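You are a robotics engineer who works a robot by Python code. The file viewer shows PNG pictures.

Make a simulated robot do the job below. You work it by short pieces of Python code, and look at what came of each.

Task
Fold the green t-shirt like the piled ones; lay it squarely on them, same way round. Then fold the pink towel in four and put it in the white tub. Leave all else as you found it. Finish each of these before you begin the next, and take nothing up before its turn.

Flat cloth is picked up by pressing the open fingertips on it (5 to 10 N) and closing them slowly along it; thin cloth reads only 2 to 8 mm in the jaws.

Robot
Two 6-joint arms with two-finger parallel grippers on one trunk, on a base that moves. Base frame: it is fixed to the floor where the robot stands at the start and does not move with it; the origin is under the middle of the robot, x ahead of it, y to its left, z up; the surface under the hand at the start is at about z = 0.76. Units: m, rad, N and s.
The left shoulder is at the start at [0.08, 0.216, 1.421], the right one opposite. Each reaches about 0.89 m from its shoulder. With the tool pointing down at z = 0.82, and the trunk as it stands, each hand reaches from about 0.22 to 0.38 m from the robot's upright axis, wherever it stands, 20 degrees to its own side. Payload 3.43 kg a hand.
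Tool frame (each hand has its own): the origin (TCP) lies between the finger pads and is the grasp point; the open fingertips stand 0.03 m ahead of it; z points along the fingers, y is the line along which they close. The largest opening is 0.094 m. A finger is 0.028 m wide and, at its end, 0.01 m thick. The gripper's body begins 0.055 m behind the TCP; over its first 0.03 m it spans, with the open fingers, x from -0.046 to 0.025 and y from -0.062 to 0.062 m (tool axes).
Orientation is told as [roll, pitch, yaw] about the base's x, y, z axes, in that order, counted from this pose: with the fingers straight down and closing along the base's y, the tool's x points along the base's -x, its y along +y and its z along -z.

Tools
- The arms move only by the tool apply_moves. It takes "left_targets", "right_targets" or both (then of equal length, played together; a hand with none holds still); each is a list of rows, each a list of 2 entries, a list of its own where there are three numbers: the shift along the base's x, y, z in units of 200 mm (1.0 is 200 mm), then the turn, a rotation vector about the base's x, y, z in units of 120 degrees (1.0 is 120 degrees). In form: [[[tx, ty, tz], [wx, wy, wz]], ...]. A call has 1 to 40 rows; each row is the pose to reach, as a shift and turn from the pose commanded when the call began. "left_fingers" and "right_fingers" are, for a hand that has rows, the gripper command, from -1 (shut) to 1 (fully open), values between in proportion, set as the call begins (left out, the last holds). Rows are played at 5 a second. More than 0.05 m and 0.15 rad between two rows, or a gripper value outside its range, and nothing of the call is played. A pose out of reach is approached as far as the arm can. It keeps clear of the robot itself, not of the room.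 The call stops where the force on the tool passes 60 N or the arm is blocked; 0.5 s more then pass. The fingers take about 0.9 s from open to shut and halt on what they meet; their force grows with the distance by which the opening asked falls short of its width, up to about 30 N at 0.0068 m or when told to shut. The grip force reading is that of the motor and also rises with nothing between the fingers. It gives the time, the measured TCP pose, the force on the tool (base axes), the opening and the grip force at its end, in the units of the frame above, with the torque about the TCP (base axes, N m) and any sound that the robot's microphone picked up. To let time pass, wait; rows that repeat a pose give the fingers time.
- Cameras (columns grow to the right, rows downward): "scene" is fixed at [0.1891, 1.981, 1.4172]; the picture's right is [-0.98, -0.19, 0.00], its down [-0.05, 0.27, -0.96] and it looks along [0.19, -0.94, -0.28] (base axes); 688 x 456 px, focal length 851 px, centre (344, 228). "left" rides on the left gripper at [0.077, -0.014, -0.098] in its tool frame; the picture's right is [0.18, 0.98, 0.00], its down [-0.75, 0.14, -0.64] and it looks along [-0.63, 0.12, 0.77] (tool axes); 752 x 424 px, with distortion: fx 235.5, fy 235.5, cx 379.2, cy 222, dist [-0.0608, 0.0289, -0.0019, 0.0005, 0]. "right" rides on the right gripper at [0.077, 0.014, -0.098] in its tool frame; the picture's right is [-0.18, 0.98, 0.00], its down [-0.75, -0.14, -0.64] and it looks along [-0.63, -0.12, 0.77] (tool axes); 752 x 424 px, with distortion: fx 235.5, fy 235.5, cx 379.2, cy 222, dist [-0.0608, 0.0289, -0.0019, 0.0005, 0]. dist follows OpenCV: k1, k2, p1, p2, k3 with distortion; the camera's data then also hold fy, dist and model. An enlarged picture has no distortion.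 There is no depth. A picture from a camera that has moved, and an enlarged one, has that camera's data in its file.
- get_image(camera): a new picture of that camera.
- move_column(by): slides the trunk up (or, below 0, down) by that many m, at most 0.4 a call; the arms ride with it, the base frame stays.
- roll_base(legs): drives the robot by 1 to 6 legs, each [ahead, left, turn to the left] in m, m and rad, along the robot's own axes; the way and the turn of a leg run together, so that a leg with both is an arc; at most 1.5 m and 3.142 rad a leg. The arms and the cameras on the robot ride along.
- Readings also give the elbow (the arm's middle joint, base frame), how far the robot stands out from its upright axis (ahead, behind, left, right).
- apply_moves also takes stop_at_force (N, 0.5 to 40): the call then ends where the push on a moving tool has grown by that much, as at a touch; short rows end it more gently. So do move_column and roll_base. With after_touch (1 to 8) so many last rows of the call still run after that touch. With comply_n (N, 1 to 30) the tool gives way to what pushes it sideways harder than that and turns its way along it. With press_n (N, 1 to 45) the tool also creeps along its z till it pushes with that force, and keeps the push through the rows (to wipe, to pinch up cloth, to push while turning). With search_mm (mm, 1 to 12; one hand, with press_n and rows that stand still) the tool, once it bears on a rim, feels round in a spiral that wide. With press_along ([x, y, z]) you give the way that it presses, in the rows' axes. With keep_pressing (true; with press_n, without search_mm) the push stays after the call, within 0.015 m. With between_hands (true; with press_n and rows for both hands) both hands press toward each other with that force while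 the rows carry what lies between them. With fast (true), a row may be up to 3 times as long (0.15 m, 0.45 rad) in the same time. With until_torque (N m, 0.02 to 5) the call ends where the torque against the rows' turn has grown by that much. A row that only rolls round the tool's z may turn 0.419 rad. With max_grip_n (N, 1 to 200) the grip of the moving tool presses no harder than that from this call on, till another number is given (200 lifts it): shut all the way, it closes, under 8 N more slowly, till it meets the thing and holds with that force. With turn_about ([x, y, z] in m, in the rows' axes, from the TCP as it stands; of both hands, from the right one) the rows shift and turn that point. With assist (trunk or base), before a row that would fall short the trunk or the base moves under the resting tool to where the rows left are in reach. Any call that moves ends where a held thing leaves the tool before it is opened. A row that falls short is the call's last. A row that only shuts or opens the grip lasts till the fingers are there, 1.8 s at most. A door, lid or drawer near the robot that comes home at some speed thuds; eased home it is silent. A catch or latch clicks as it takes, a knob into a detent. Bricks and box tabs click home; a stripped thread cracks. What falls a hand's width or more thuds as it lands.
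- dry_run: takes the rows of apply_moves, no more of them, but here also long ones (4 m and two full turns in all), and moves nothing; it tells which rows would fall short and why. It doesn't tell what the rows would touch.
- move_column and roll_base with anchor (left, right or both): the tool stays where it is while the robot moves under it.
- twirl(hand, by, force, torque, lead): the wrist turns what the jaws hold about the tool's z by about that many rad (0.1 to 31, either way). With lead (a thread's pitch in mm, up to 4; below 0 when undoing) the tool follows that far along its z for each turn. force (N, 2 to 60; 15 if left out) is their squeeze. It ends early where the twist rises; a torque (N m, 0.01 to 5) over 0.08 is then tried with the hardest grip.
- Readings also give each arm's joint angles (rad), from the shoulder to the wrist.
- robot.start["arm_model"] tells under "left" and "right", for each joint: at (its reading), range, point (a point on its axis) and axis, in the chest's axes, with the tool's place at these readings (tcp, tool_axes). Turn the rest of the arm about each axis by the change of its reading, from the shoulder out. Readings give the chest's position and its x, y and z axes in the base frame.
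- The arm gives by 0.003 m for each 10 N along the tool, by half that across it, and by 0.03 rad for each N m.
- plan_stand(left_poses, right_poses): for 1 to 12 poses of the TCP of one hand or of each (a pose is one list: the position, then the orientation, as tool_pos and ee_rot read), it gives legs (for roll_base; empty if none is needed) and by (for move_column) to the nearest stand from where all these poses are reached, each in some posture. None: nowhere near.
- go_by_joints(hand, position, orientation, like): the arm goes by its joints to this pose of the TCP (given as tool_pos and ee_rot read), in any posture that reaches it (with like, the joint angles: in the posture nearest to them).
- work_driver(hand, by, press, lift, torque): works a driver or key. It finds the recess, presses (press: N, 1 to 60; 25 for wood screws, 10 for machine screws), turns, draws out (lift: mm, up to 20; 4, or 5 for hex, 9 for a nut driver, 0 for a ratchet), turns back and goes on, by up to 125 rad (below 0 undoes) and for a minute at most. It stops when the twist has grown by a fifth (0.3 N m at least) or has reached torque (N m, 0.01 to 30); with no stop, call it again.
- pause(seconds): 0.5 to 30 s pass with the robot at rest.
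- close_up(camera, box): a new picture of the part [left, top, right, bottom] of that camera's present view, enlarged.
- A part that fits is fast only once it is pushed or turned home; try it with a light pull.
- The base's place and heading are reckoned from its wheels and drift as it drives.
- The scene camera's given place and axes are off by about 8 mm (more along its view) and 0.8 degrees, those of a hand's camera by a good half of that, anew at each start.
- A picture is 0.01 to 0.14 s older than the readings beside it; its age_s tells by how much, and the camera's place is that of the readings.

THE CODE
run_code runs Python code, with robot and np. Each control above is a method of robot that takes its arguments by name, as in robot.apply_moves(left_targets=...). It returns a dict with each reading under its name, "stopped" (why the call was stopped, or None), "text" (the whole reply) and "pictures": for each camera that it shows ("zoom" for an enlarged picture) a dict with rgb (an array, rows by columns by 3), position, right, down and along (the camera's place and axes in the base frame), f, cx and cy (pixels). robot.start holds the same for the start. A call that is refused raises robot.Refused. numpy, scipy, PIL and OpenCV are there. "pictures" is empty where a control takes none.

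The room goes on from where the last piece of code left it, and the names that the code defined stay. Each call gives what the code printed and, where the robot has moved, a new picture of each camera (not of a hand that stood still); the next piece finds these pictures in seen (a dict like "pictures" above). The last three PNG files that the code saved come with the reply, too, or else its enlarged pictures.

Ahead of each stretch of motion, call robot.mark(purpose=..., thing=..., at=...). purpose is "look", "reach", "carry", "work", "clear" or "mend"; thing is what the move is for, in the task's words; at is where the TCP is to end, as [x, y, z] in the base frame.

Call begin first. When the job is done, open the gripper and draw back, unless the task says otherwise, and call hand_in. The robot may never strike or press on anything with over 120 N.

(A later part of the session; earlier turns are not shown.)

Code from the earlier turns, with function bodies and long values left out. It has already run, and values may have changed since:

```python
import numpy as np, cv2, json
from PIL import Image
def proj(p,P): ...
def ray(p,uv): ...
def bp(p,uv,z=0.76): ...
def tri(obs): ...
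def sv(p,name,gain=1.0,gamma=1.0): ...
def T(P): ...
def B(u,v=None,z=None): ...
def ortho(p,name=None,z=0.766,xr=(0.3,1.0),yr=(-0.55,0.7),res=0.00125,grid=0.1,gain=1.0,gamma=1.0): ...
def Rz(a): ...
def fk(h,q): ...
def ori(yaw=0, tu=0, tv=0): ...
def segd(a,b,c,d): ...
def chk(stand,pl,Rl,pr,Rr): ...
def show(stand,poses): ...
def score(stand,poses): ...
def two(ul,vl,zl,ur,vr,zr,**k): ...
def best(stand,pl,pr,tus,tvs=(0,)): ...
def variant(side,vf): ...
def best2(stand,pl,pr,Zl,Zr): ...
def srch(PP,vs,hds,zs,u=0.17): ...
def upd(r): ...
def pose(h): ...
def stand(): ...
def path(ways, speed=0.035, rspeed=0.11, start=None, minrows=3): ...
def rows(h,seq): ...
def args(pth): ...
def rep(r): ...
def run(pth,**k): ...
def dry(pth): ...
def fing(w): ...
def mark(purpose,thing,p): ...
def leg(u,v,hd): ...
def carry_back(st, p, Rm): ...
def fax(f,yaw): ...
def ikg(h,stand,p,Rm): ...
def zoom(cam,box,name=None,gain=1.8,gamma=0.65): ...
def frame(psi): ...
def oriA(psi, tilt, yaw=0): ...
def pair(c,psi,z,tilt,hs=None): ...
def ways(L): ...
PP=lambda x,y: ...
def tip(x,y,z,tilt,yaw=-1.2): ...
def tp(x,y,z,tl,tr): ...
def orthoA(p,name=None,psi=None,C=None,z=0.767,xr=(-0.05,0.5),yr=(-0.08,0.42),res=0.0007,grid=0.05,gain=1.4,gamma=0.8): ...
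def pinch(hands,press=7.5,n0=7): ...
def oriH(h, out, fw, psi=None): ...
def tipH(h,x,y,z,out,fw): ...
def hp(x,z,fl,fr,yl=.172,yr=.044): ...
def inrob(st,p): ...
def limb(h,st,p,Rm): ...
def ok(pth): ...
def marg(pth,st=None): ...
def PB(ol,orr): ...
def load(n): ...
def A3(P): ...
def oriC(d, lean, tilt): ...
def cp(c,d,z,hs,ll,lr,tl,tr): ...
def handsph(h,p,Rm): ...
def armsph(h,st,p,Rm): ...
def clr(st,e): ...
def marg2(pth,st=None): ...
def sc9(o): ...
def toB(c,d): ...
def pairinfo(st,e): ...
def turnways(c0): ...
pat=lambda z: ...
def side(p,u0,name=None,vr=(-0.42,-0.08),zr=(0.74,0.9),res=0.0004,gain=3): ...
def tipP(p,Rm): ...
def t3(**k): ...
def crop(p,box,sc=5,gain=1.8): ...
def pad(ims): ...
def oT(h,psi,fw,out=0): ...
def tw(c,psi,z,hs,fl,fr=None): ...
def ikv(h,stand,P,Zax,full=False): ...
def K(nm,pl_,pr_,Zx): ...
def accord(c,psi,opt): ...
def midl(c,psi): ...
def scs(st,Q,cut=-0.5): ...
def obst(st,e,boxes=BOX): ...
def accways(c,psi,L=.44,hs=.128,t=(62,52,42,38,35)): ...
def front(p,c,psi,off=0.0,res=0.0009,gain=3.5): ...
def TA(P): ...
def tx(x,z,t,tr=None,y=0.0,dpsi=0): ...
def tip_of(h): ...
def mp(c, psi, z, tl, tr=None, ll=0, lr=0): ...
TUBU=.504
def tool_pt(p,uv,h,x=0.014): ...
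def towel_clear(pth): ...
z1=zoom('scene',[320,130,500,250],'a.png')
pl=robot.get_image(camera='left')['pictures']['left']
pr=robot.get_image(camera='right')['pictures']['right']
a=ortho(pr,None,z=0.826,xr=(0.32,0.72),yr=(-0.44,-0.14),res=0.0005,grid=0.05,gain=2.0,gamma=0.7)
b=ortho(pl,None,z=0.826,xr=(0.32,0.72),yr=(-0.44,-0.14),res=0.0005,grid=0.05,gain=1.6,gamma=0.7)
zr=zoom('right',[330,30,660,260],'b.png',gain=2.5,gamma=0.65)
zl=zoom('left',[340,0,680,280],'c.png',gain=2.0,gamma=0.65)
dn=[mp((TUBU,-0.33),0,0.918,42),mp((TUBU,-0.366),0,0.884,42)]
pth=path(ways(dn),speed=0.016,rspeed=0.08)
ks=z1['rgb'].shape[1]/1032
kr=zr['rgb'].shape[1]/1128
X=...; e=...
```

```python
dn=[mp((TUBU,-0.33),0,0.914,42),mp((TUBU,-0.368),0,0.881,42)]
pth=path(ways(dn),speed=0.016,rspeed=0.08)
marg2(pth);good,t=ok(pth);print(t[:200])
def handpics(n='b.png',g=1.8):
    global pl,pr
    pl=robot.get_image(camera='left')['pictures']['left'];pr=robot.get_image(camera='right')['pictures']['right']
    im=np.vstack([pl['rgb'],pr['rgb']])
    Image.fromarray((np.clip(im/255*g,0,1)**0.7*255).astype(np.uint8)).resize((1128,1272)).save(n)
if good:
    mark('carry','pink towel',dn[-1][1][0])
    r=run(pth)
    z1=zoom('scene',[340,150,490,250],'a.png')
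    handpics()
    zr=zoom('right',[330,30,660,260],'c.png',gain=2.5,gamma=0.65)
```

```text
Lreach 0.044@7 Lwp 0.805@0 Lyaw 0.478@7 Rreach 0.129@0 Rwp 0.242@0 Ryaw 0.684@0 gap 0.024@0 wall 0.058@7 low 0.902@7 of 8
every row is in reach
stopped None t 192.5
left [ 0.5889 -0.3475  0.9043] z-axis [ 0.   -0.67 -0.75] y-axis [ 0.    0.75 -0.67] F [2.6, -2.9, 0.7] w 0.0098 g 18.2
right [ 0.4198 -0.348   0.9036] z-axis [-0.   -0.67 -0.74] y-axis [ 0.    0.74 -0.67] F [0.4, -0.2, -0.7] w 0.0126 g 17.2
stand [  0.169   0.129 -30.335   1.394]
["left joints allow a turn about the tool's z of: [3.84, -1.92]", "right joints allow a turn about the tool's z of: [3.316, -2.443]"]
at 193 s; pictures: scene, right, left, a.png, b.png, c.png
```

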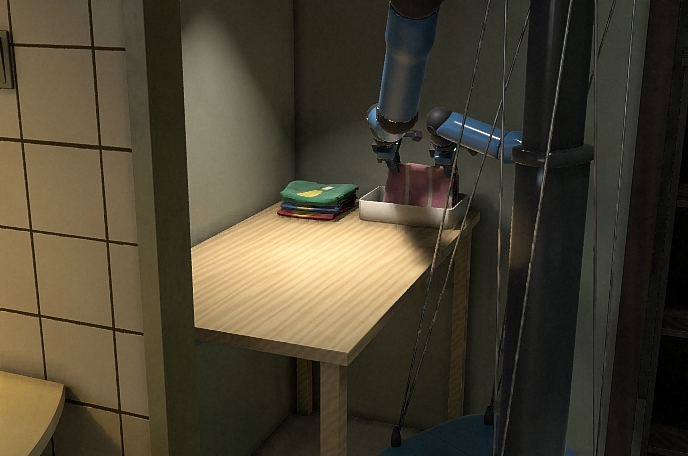

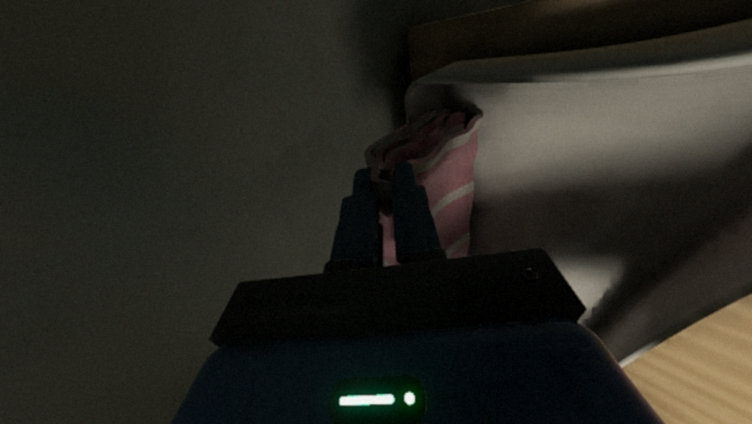

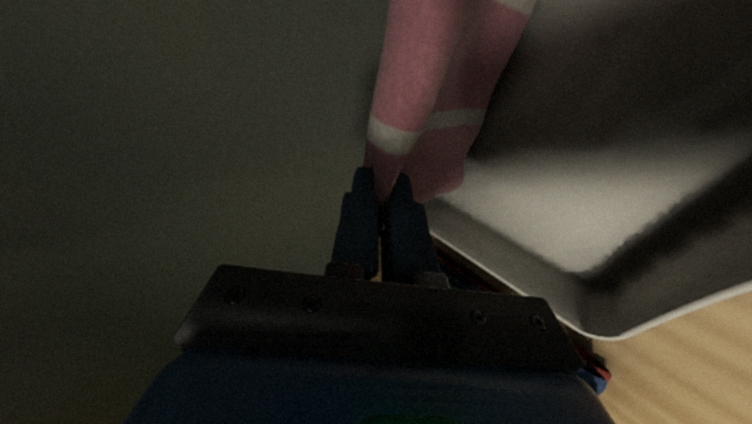

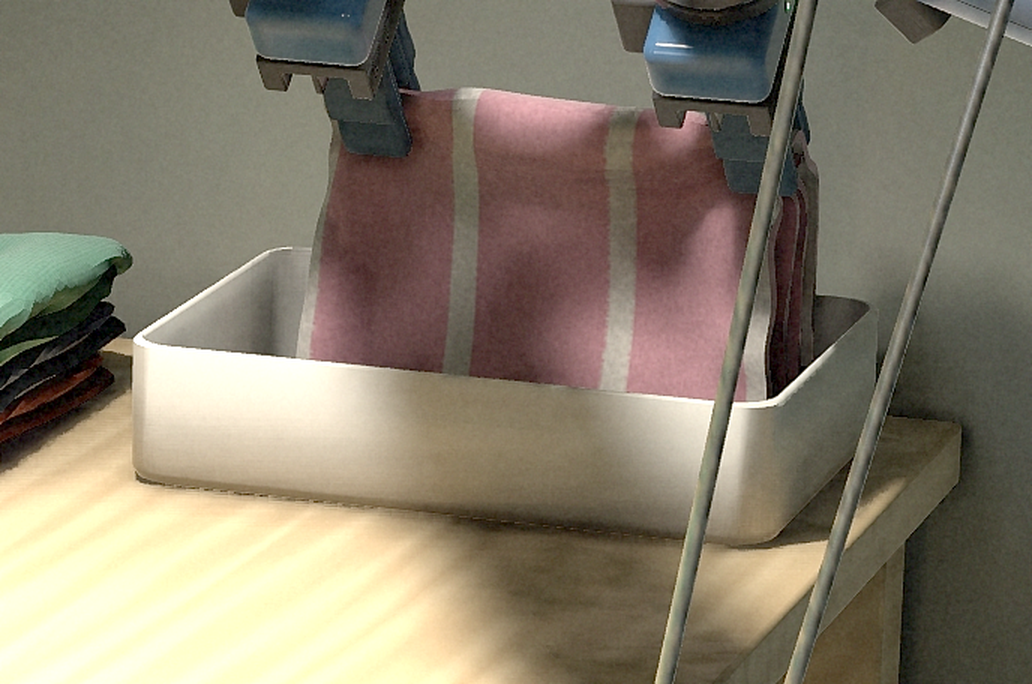

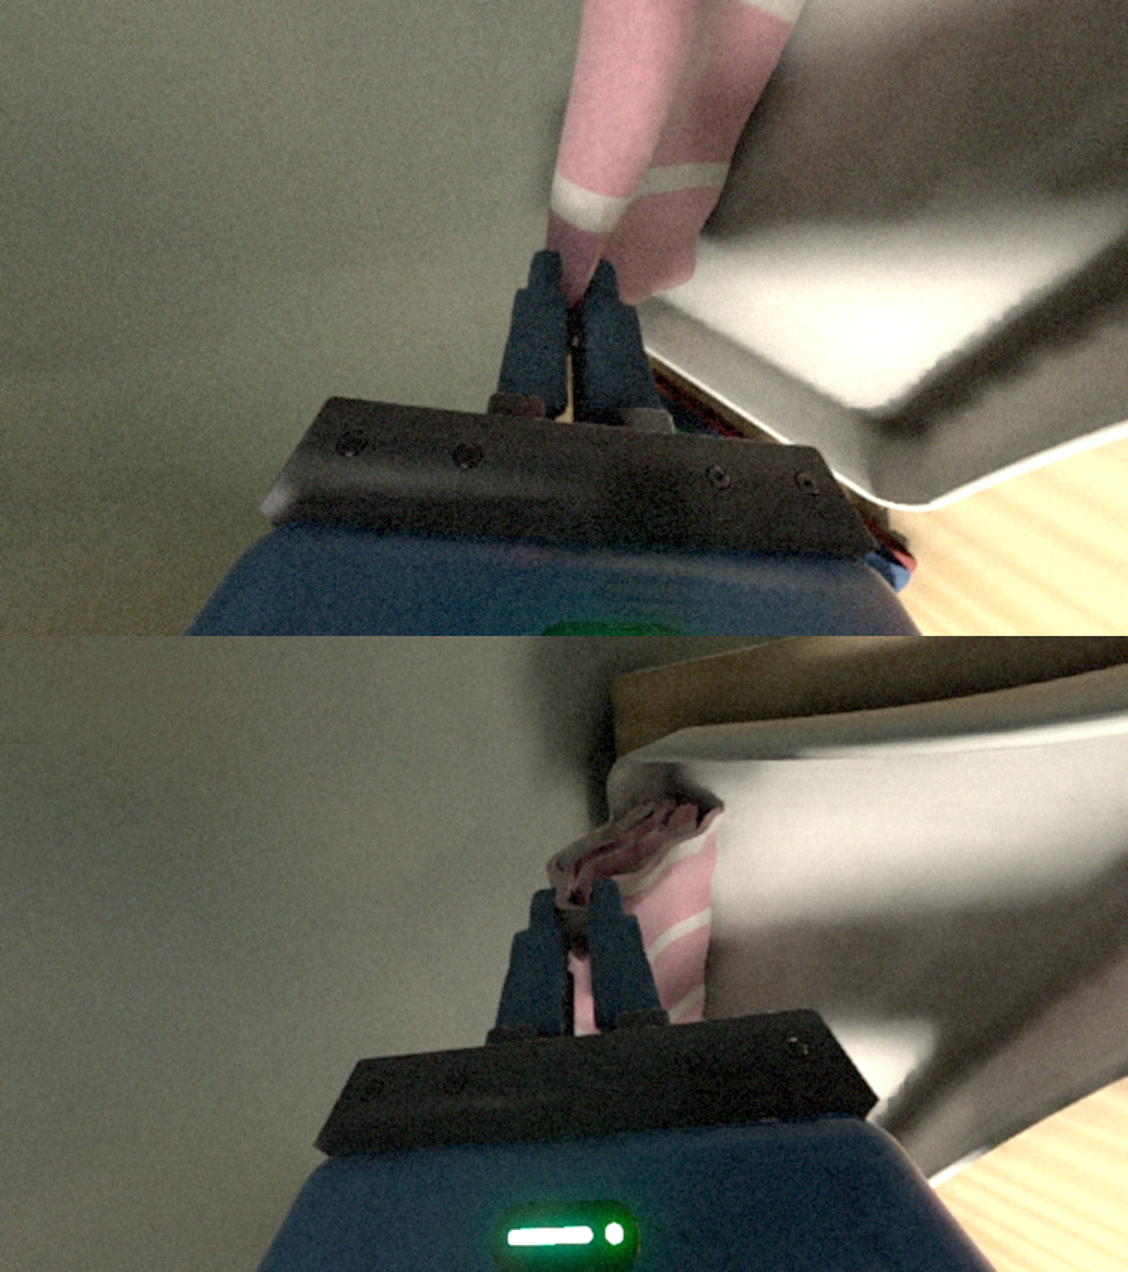

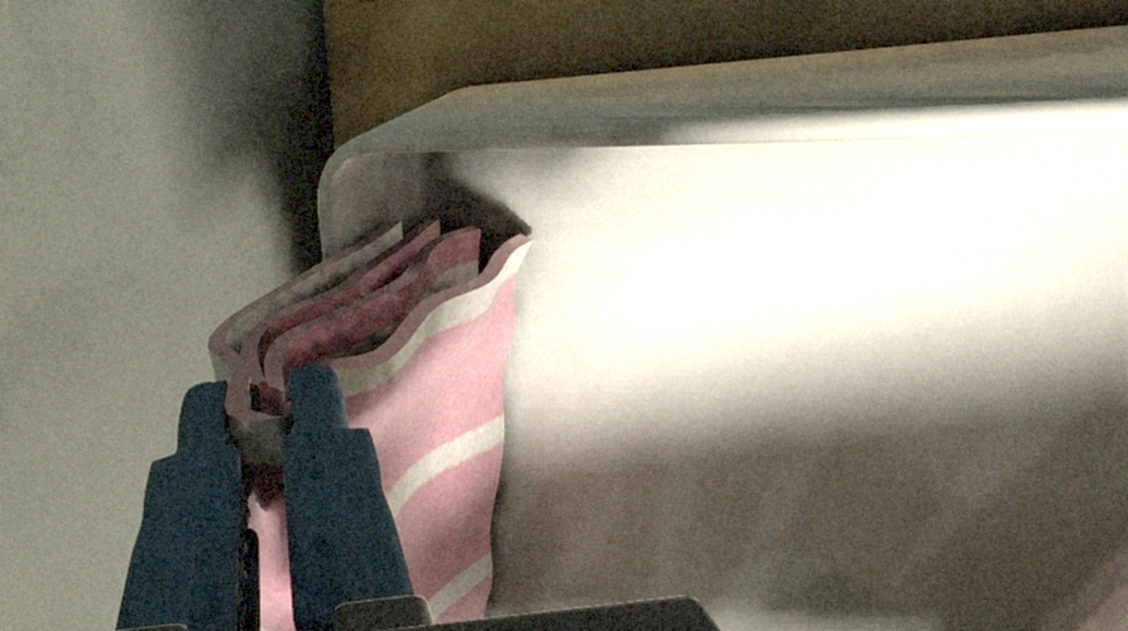

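```python
print('near corner',T(bp(zr,np.array([528,236])*kr,0.767)))
for uv in [(515,290),(505,420),(492,560)]: print(T(bp(zr,np.array(uv)*kr,0.767)))
for uv in [(800,20),(735,160),(698,240),(692,280),(640,303)]: print('L',T(bp(pl,np.array(uv)/1.5,0.767)))
a=ortho(pr,None,z=0.766,xr=(0.32,0.72),yr=(-0.44,-0.14),res=0.0005,grid=0.05,gain=2.2,gamma=0.7)
b=ortho(pl,None,z=0.766,xr=(0.32,0.72),yr=(-0.44,-0.14),res=0.0005,grid=0.05,gain=1.8,gamma=0.7)
Image.fromarray(np.hstack([a,b])).save('a.png')
a=ortho(pr,None,z=0.826,xr=(0.32,0.72),yr=(-0.44,-0.14),res=0.0005,grid=0.05,gain=2.2,gamma=0.7)
b=ortho(pl,None,z=0.826,xr=(0.32,0.72),yr=(-0.44,-0.14),res=0.0005,grid=0.05,gain=1.8,gamma=0.7)
Image.fromarray(np.hstack([a,b])).save('b.png')
print(T(pr['position']),T(pl['position']))
```

```text
near corner [ 0.4131 -0.3537  0.767 ]
[ 0.43   -0.3563  0.767 ]
[ 0.479  -0.3559  0.767 ]
[ 0.5518 -0.3564  0.767 ]
L [ 0.4852 -0.3562  0.767 ]
L [ 0.5438 -0.3569  0.767 ]
L [ 0.5923 -0.3578  0.767 ]
L [ 0.6181 -0.3504  0.767 ]
L [ 0.6551 -0.3791  0.767 ]
[ 0.3433 -0.272   0.9672] [ 0.511  -0.293   0.9863]
at 193 s; pictures: a.png, b.png
```

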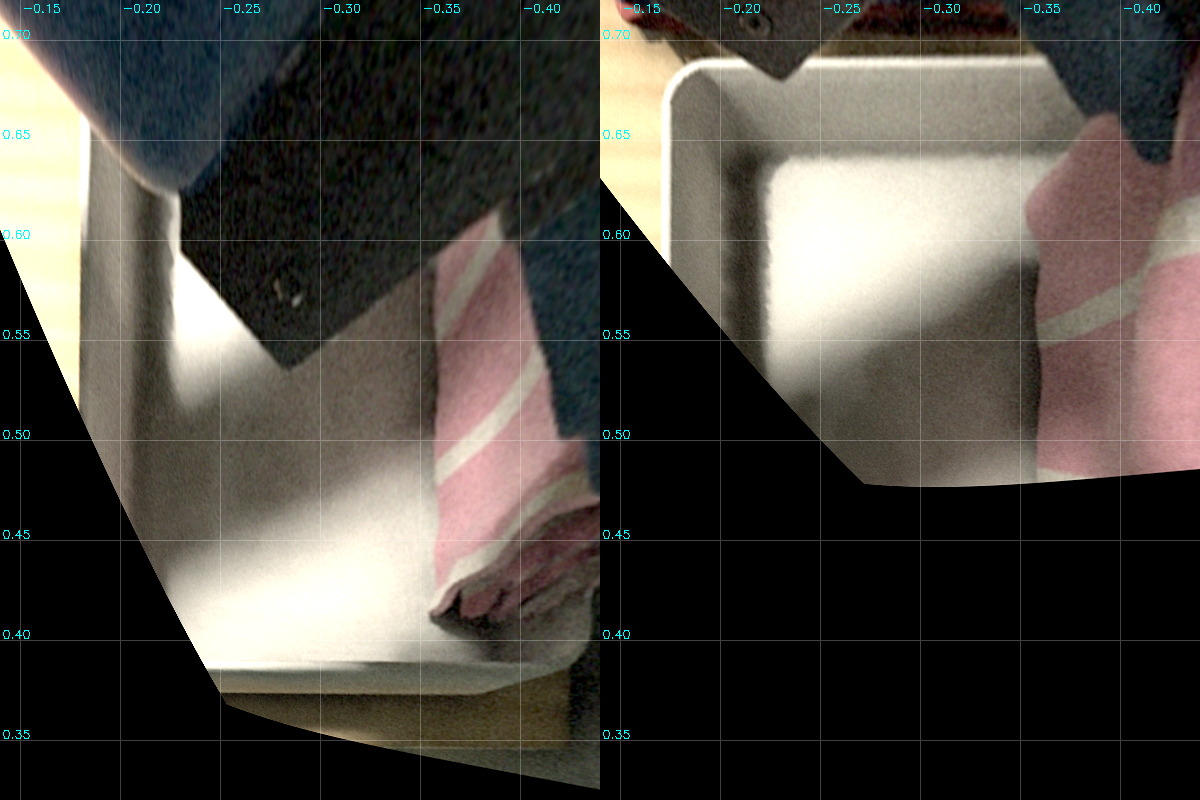

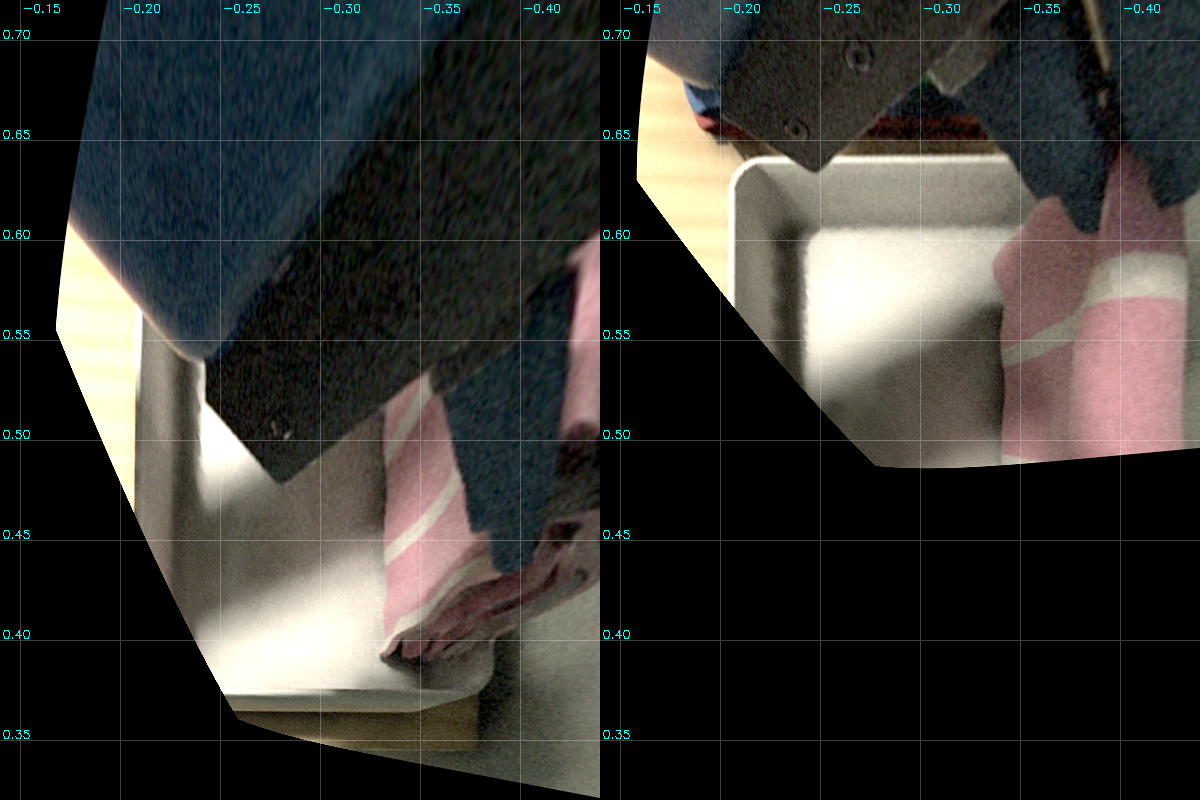

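```python
def rimclr(pth,w=0.012,vr=(-0.206,-0.200),zr_=0.825):
    m=[]
    for p,Rm in pth['right']:
        rim=np.array([[p[0],v,z] for v in vr for z in np.linspace(0.766,zr_,13)])
        q=(rim-p)@Rm;d=9
        for (yh,z0,z1_) in [(w/2+0.010,0.0,0.03),(w/2+0.0155,-0.045,0.0),(w/2+0.019,-0.055,-0.045),(0.062,-0.085,-0.055),(0.07,-0.16,-0.085)]:
            d=min(d,np.hypot(np.maximum(0,np.abs(q[:,1])-yh),np.maximum(0,np.maximum(z0-q[:,2],q[:,2]-z1_))).min())
        m.append(d)
    return np.round(m,3)
lay=[mp((TUBU,-0.335),0,0.869,42),mp((TUBU,-0.300),0,0.850,42),mp((TUBU,-0.273),0,0.824,34),mp((TUBU,-0.259),0,0.801,25),mp((TUBU,-0.254),0,0.785,20)]
pth=path(ways(lay),speed=0.014,rspeed=0.06)
marg2(pth);print(rimclr(pth),rimclr(pth,0.026)[-1]);good,t=ok(pth);print(t[:200])
if good and rimclr(pth).min()>0.006:
    mark('carry','pink towel',lay[-1][1][0])
    r=run(pth)
    z1=zoom('scene',[340,150,490,250],'a.png')
    handpics()
    zr=zoom('right',[220,40,550,270],'c.png',gain=2.5,gamma=0.65)
```

```text
Lreach 0.043@13 Lwp 0.895@13 Lyaw 0.483@0 Rreach 0.189@0 Rwp 0.457@7 Ryaw 0.668@7 gap 0.024@0 wall 0.065@0 low 0.838@13 of 14
[0.092 0.084 0.076 0.067 0.058 0.05  0.044 0.043 0.032 0.025 0.019 0.015
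 0.012 0.01 ] 0.003
every row is in reach
stopped None t 195.9
left [ 0.5888 -0.2442  0.8142] z-axis [ 0.   -0.34 -0.94] y-axis [-0.    0.94 -0.34] F [0.2, -1.7, 2.6] w 0.0098 g 17.7
right [ 0.4185 -0.2438  0.813 ] z-axis [ 0.   -0.34 -0.94] y-axis [ 0.01  0.94 -0.34] F [1.0, 0.9, 0.5] w 0.0126 g 16.4
stand [  0.169   0.129 -30.335   1.395]
["left joints allow a turn about the tool's z of: [4.014, -1.92]", "right joints allow a turn about the tool's z of: [3.142, -2.618]"]
at 196 s; pictures: scene, right, left, a.png, b.png, c.png
```

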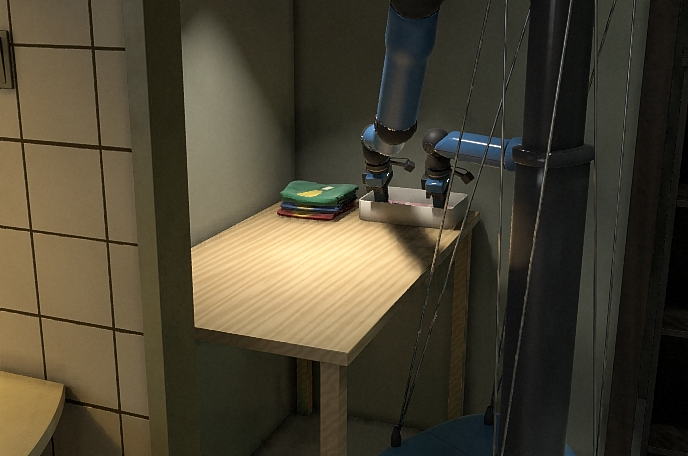

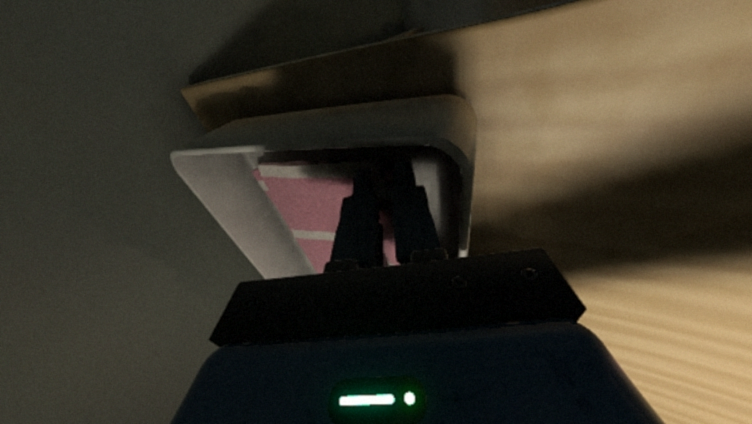

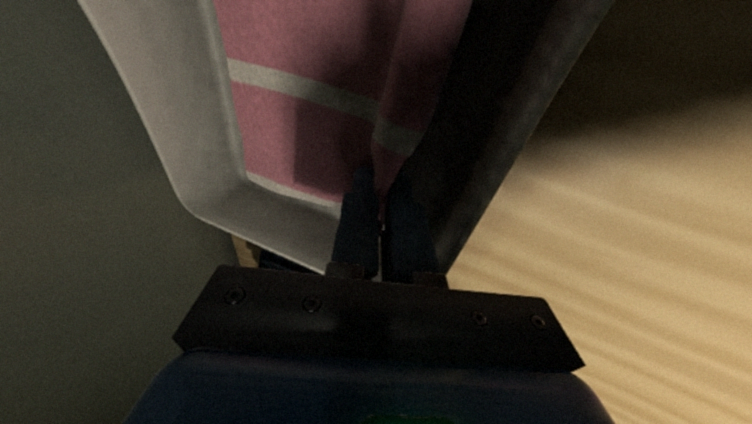

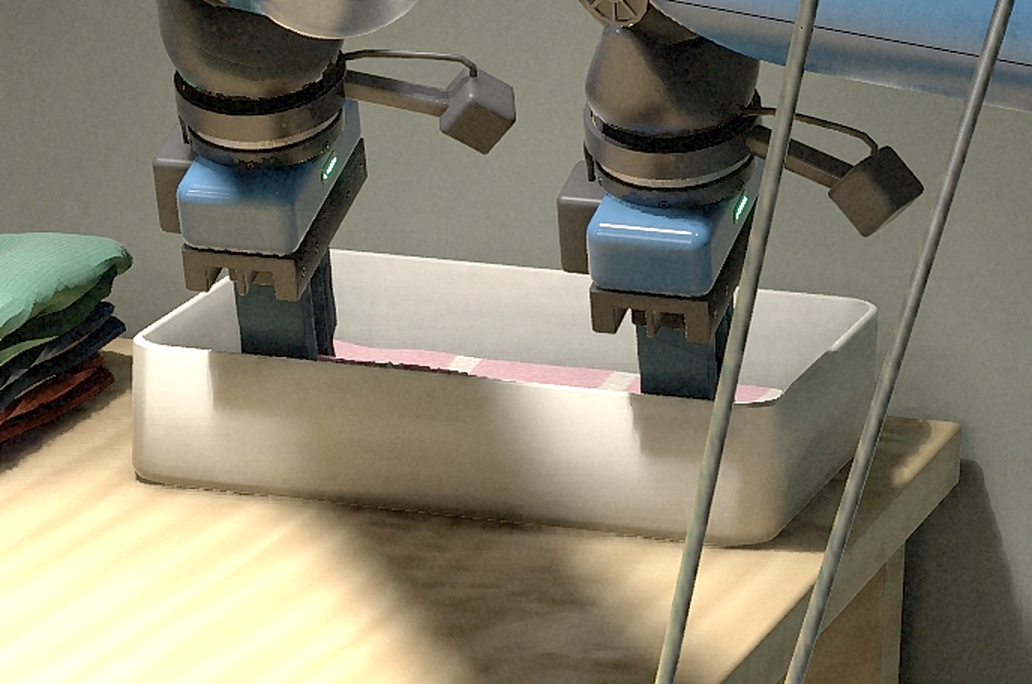

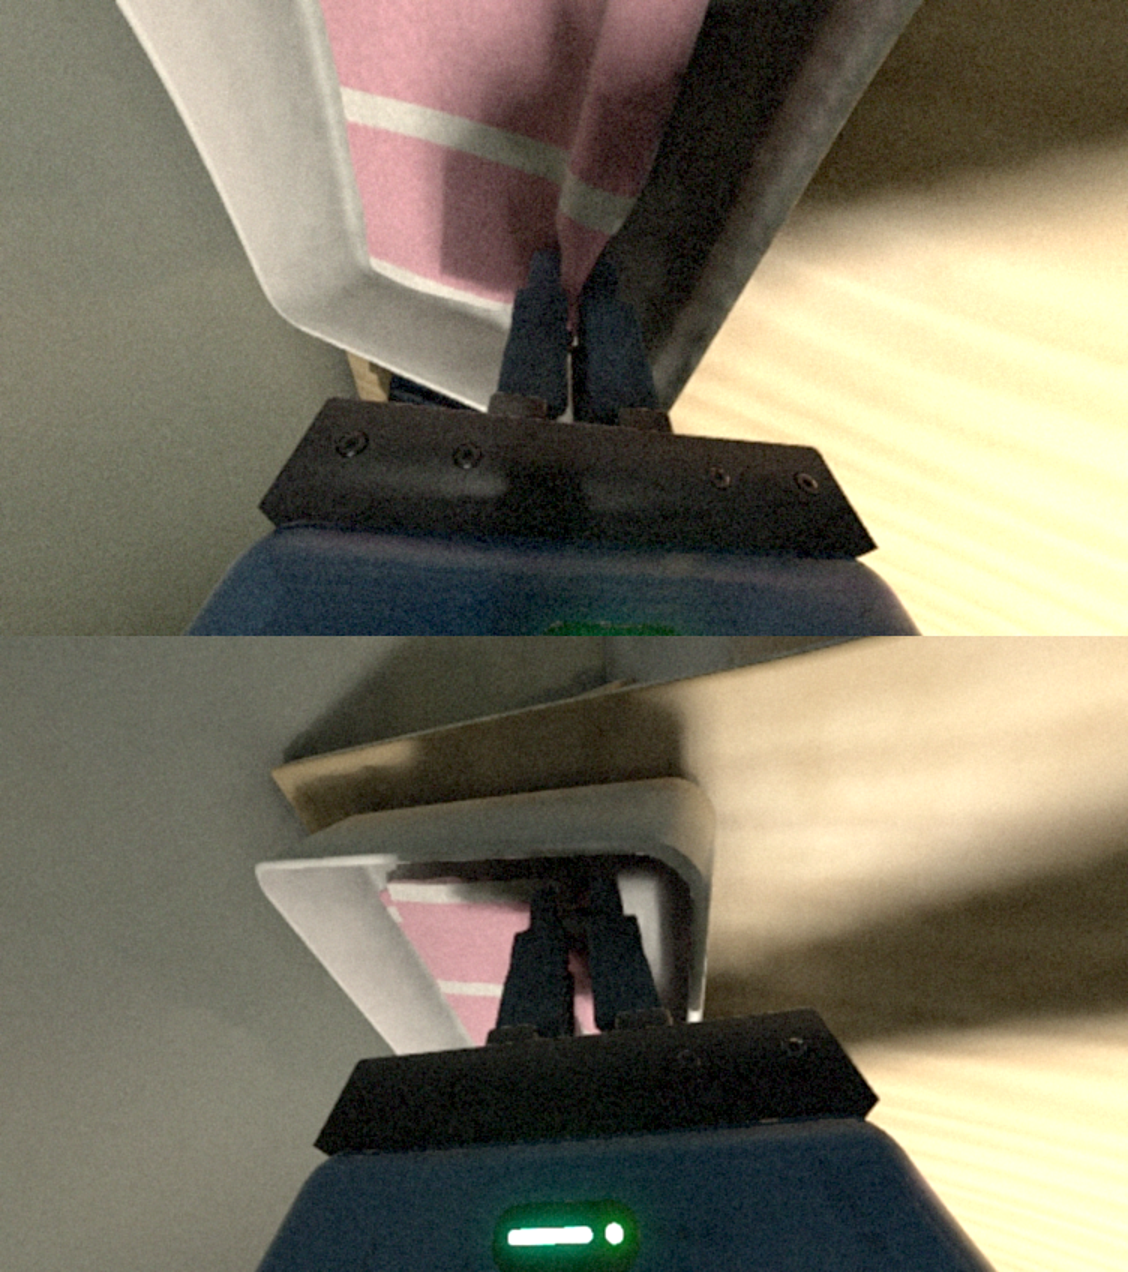

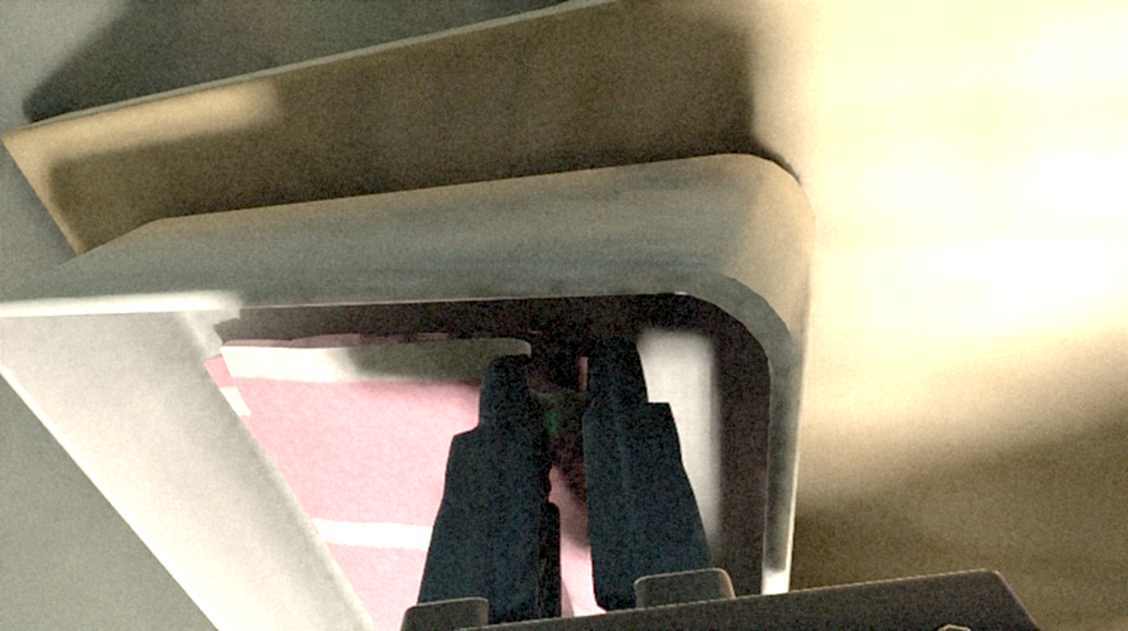

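```python
up=[mp((TUBU,-0.243),0,0.817,20),mp((TUBU,-0.228),0,0.86,24),mp((TUBU+0.005,-0.215),0,0.905,32)]
pth=path(ways(up),speed=0.018,rspeed=0.06)
pth={h:[pose(h)]*4+q for h,q in pth.items()}
marg2(pth);print(rimclr(pth,0.026));good,t=ok(pth);print(t[:200])
if good:
    mark('clear','pink towel',up[-1][1][0])
    r=run(pth,left_fingers=fing(0.026),right_fingers=fing(0.026),max_grip_n=200)
    z1=zoom('scene',[340,150,490,250],'a.png')
    handpics()
    a=ortho(pr,None,z=0.78,xr=(0.32,0.72),yr=(-0.44,-0.14),res=0.0005,grid=0.05,gain=2.0,gamma=0.7)
    b=ortho(pl,None,z=0.78,xr=(0.32,0.72),yr=(-0.44,-0.14),res=0.0005,grid=0.05,gain=1.8,gamma=0.7)
    Image.fromarray(np.hstack([a,b])).save('c.png')
```

```text
Lreach 0.043@0 Lwp 0.624@11 Lyaw 0.509@0 Rreach 0.142@12 Rwp 0.131@12 Ryaw 0.505@12 gap 0.024@7 wall 0.150@0 low 0.839@0 of 13
[0.003 0.003 0.003 0.003 0.003 0.004 0.009 0.009 0.019 0.034 0.047 0.059
 0.068]
every row is in reach
stopped None t 199.6
left [ 0.594  -0.1995  0.9291] z-axis [-0.   -0.53 -0.85] y-axis [ 0.    0.85 -0.53] F [1.0, -1.4, 0.0] w 0.0258 g 0.2
right [ 0.4239 -0.1989  0.9302] z-axis [ 0.01 -0.53 -0.85] y-axis [-0.    0.85 -0.53] F [0.1, -0.1, -1.1] w 0.0255 g 0.1
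stand [  0.169   0.129 -30.335   1.394]
["left joints allow a turn about the tool's z of: [4.014, -1.92]", "right joints allow a turn about the tool's z of: [3.142, -2.793]"]
at 200 s; pictures: scene, right, left, a.png, b.png, c.png
```

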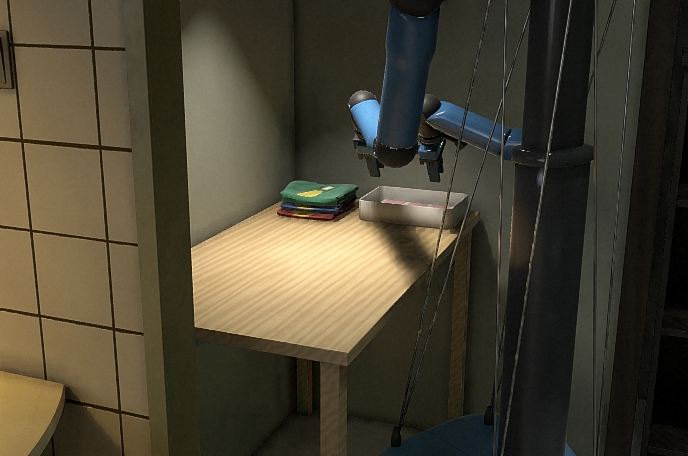

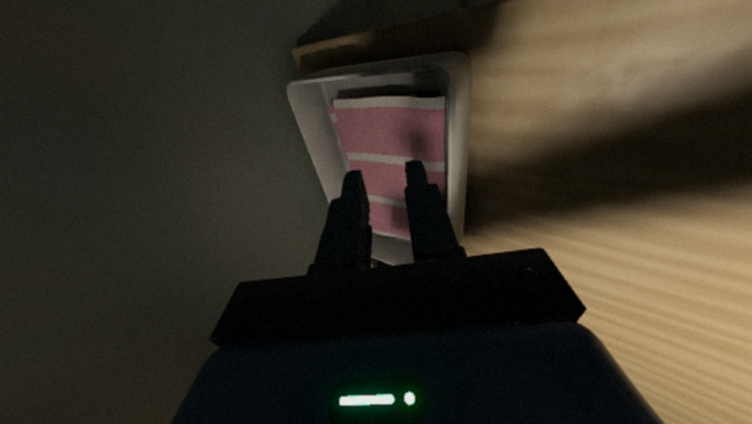

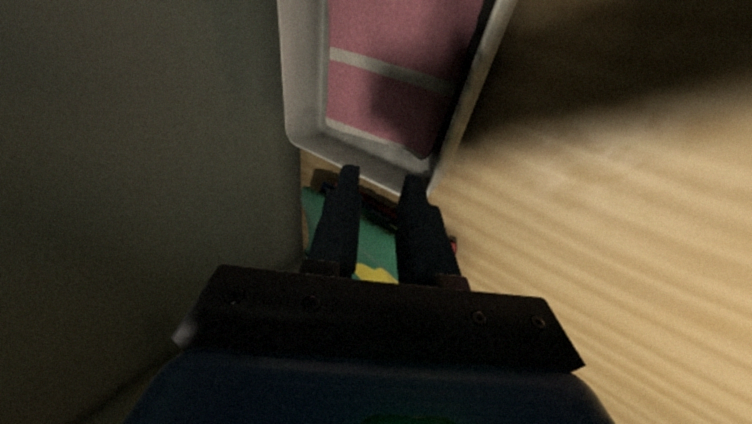

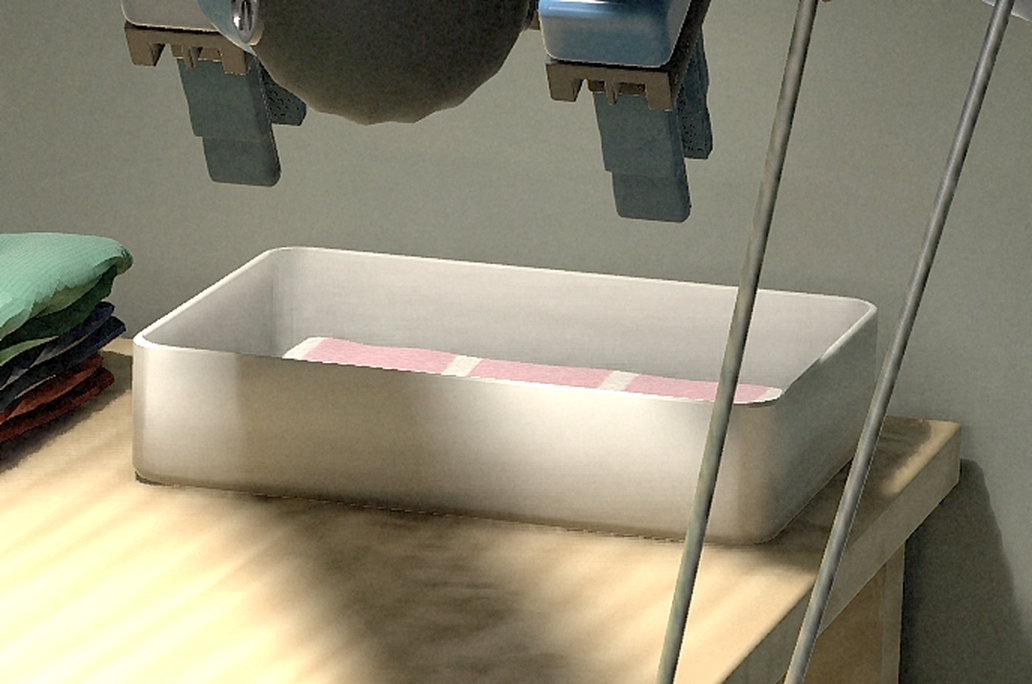

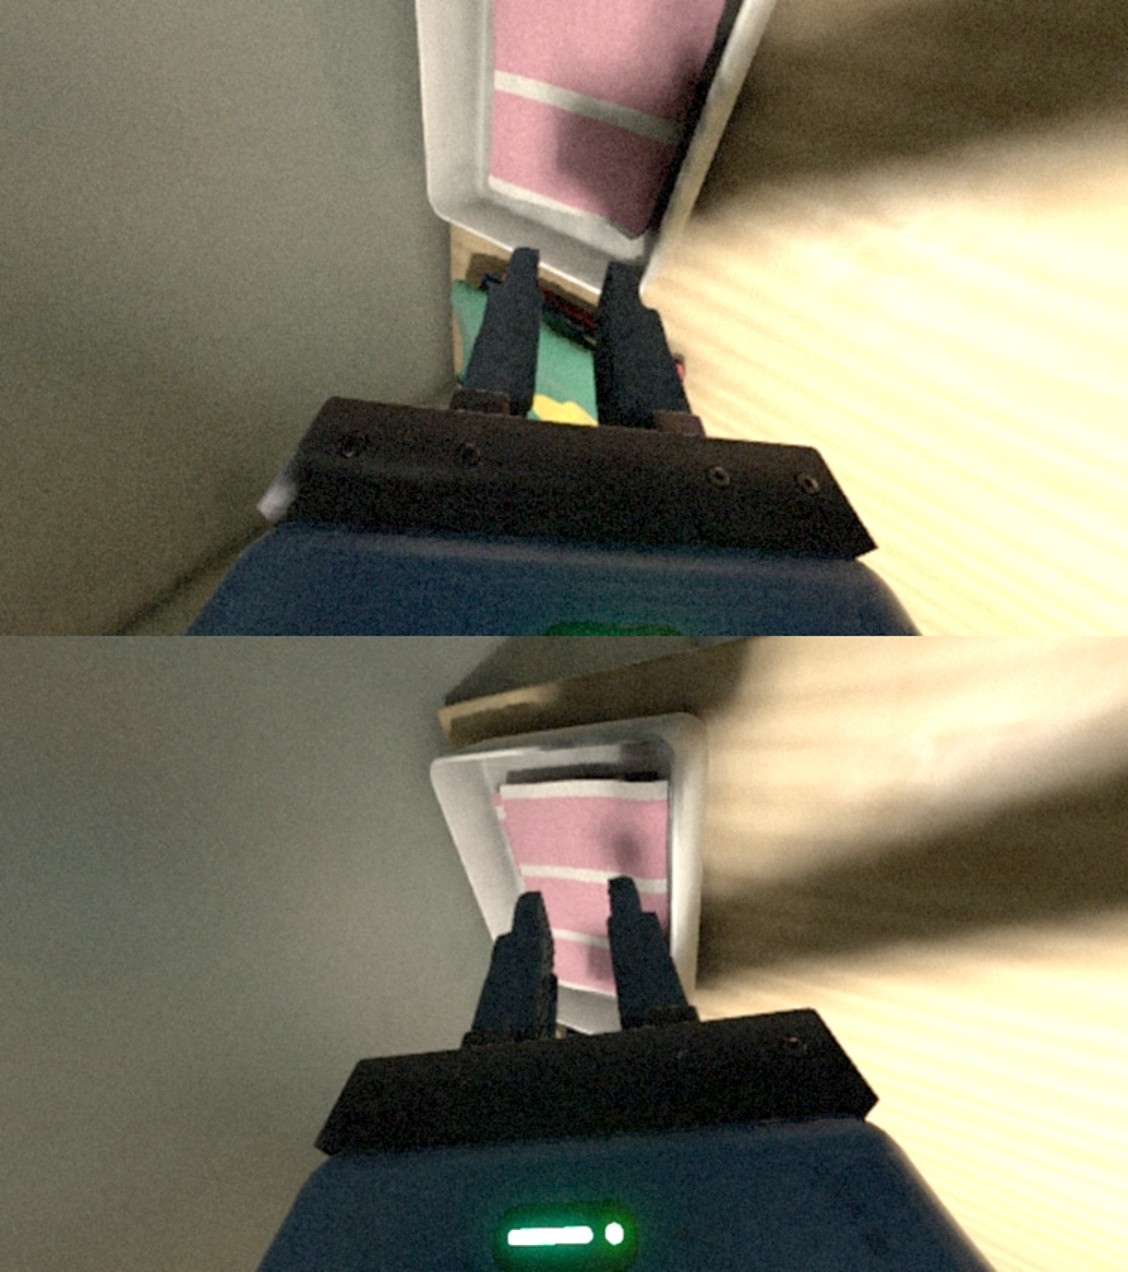

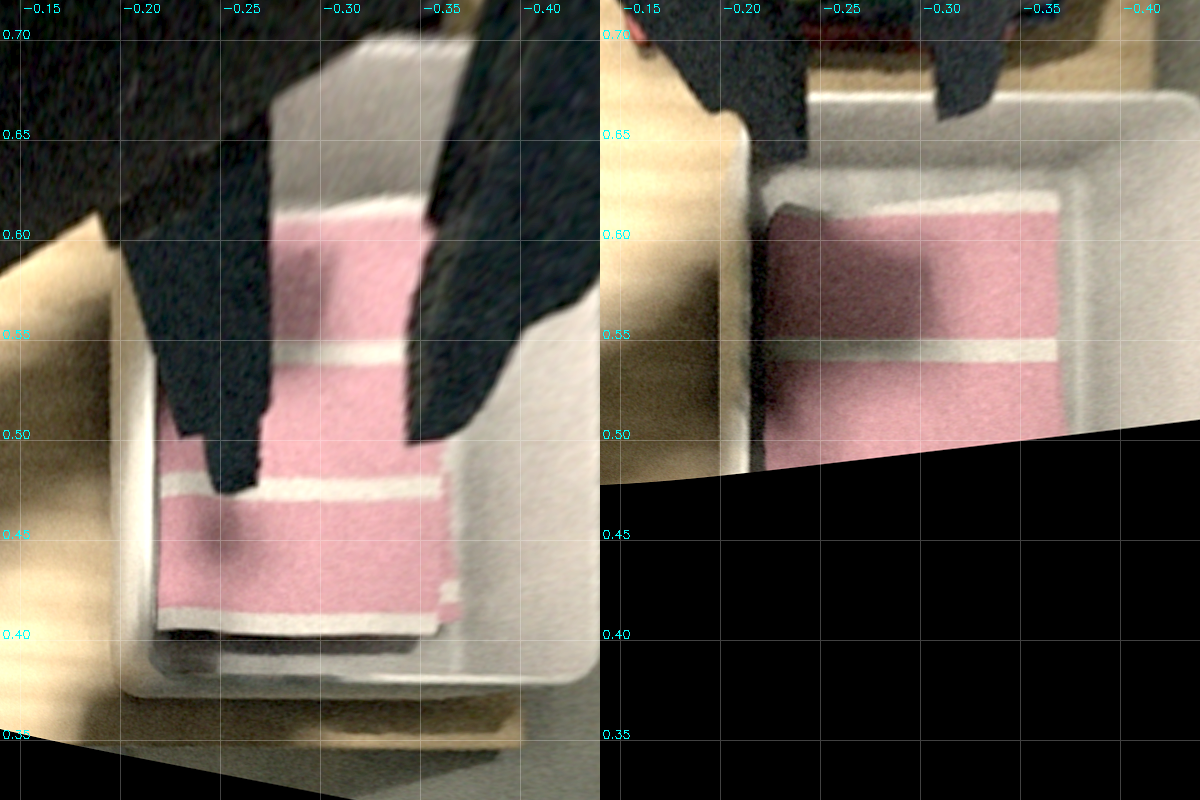

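```python
zr=zoom('right',[270,40,490,260],'a.png',gain=1.7,gamma=0.7)
zs=zoom('scene',[260,150,480,250],'b.png')
for L,Rr in [(((0.62,0.03,0.97),ori(5,-42,0)),((0.46,-0.15,0.975),ori(0,-45,5))),(((0.62,0.0,0.97),ori(0,-45,0)),((0.45,-0.18,0.98),ori(0,-50,10))),(((0.62,0.0,0.98),ori(0,-45,10)),((0.46,-0.17,0.99),ori(0,-50,15)))]:
    pb=path(ways([(tipP(*L),tipP(*Rr))]),speed=0.035,rspeed=0.1)
    marg2(pb);print(min(obst(stand(),e) for e in zip(pb['left'],pb['right'])).round(3),ok(pb)[1][:250])
```

```text
Lreach 0.109@8 Lwp 0.273@8 Lyaw 0.641@0 Rreach 0.139@2 Rwp -0.045@8 Ryaw 0.180@8 gap 0.026@0 wall 0.215@0 low 0.945@0 of 9
0.075 right hand would fall short: row 7, 8, 9 (row 7: joint 5 at its end (1 is at the shoulder); short by 0.007 m and 0.017 rad; no clear posture reaches the last pose from here; it does with the base 0.0 m ahead and 0.1 to the left; it does with the tool
Lreach 0.120@7 Lwp 0.361@7 Lyaw 0.643@0 Rreach 0.130@5 Rwp 0.079@7 Ryaw 0.202@7 gap 0.028@0 wall 0.213@0 low 0.945@0 of 8
0.076 every row is in reach
Lreach 0.091@7 Lwp 0.513@7 Lyaw 0.637@0 Rreach 0.123@6 Rwp 0.117@7 Ryaw 0.166@7 gap 0.025@0 wall 0.214@0 low 0.946@0 of 8
0.077 every row is in reach
at 200 s; pictures: scene, a.png, b.png
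```

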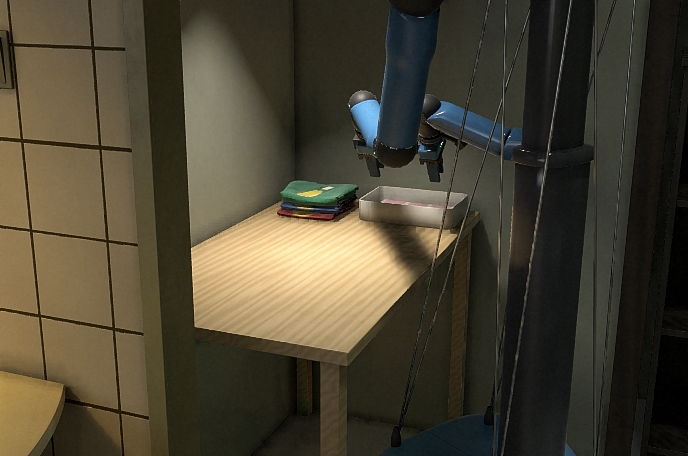

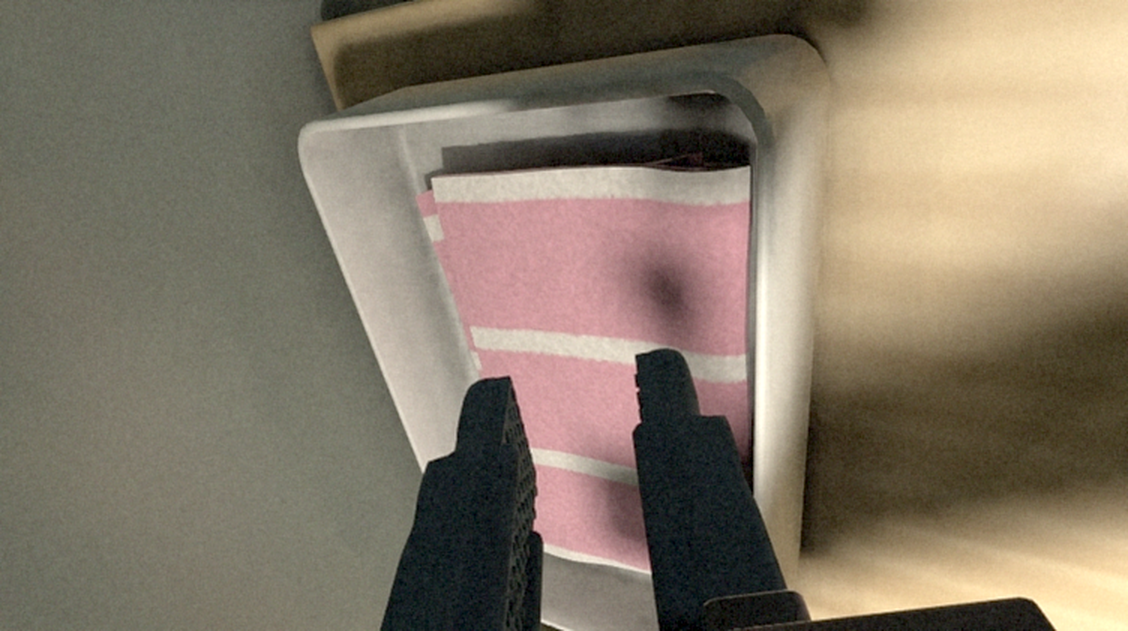

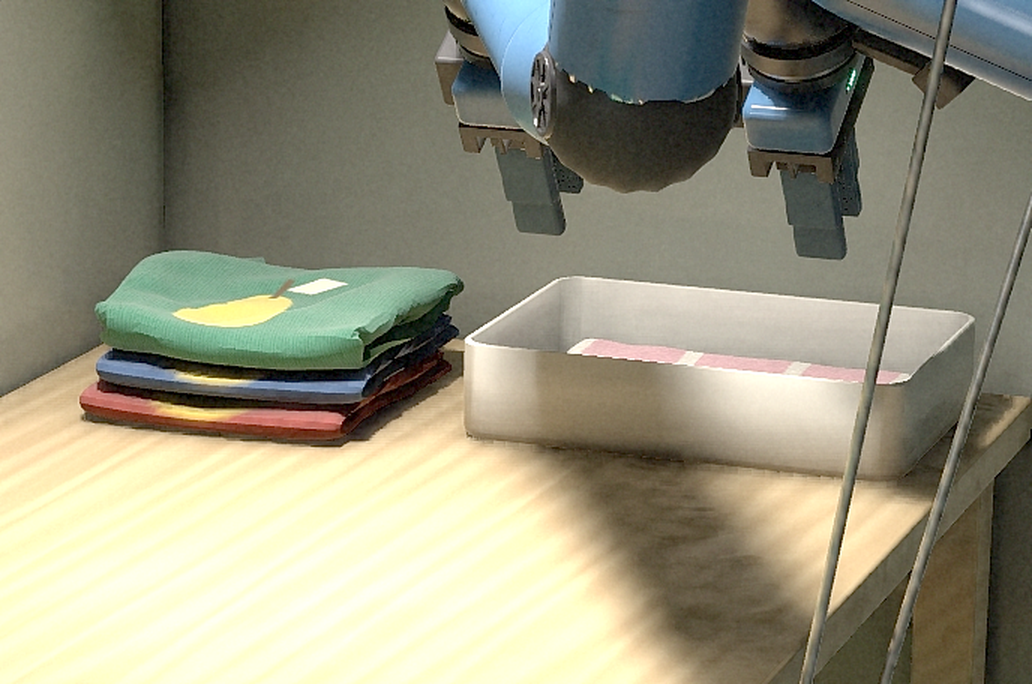

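```python
mark('clear','pink towel',pb['right'][-1][0])
r=run(pb,left_fingers=1,right_fingers=1)
zs=zoom('scene',[260,150,480,250],'a.png')
s0=robot.start['pictures']['scene']['rgb'];s1=robot.get_image(camera='scene')['pictures']['scene']['rgb']
crop=lambda im:cv2.resize((np.clip(im[150:380,170:500]/255*1.5,0,1)**0.7*255).astype(np.uint8),None,fx=2,fy=2,interpolation=cv2.INTER_CUBIC)
Image.fromarray(np.hstack([crop(s0),crop(s1)])).save('b.png')
handpics('c.png',1.5)
```

```text
stopped None t 201.6
left [0.6146 0.0215 1.0012] z-axis [ 0.16 -0.71 -0.69] y-axis [ 0.07  0.7  -0.71] F [2.3, -4.4, 0.4] w 0.0935 g 0.0
right [ 0.4529 -0.1473  1.0087] z-axis [ 0.22 -0.76 -0.61] y-axis [ 0.1   0.64 -0.76] F [0.6, -0.3, -2.2] w 0.0935 g 0.1
stand [  0.169   0.129 -30.335   1.394]
["left joints allow a turn about the tool's z of: [3.491, -2.443]", "right joints allow a turn about the tool's z of: [2.967, -2.967]"]
at 202 s; pictures: scene, right, left, a.png, b.png, c.png
```

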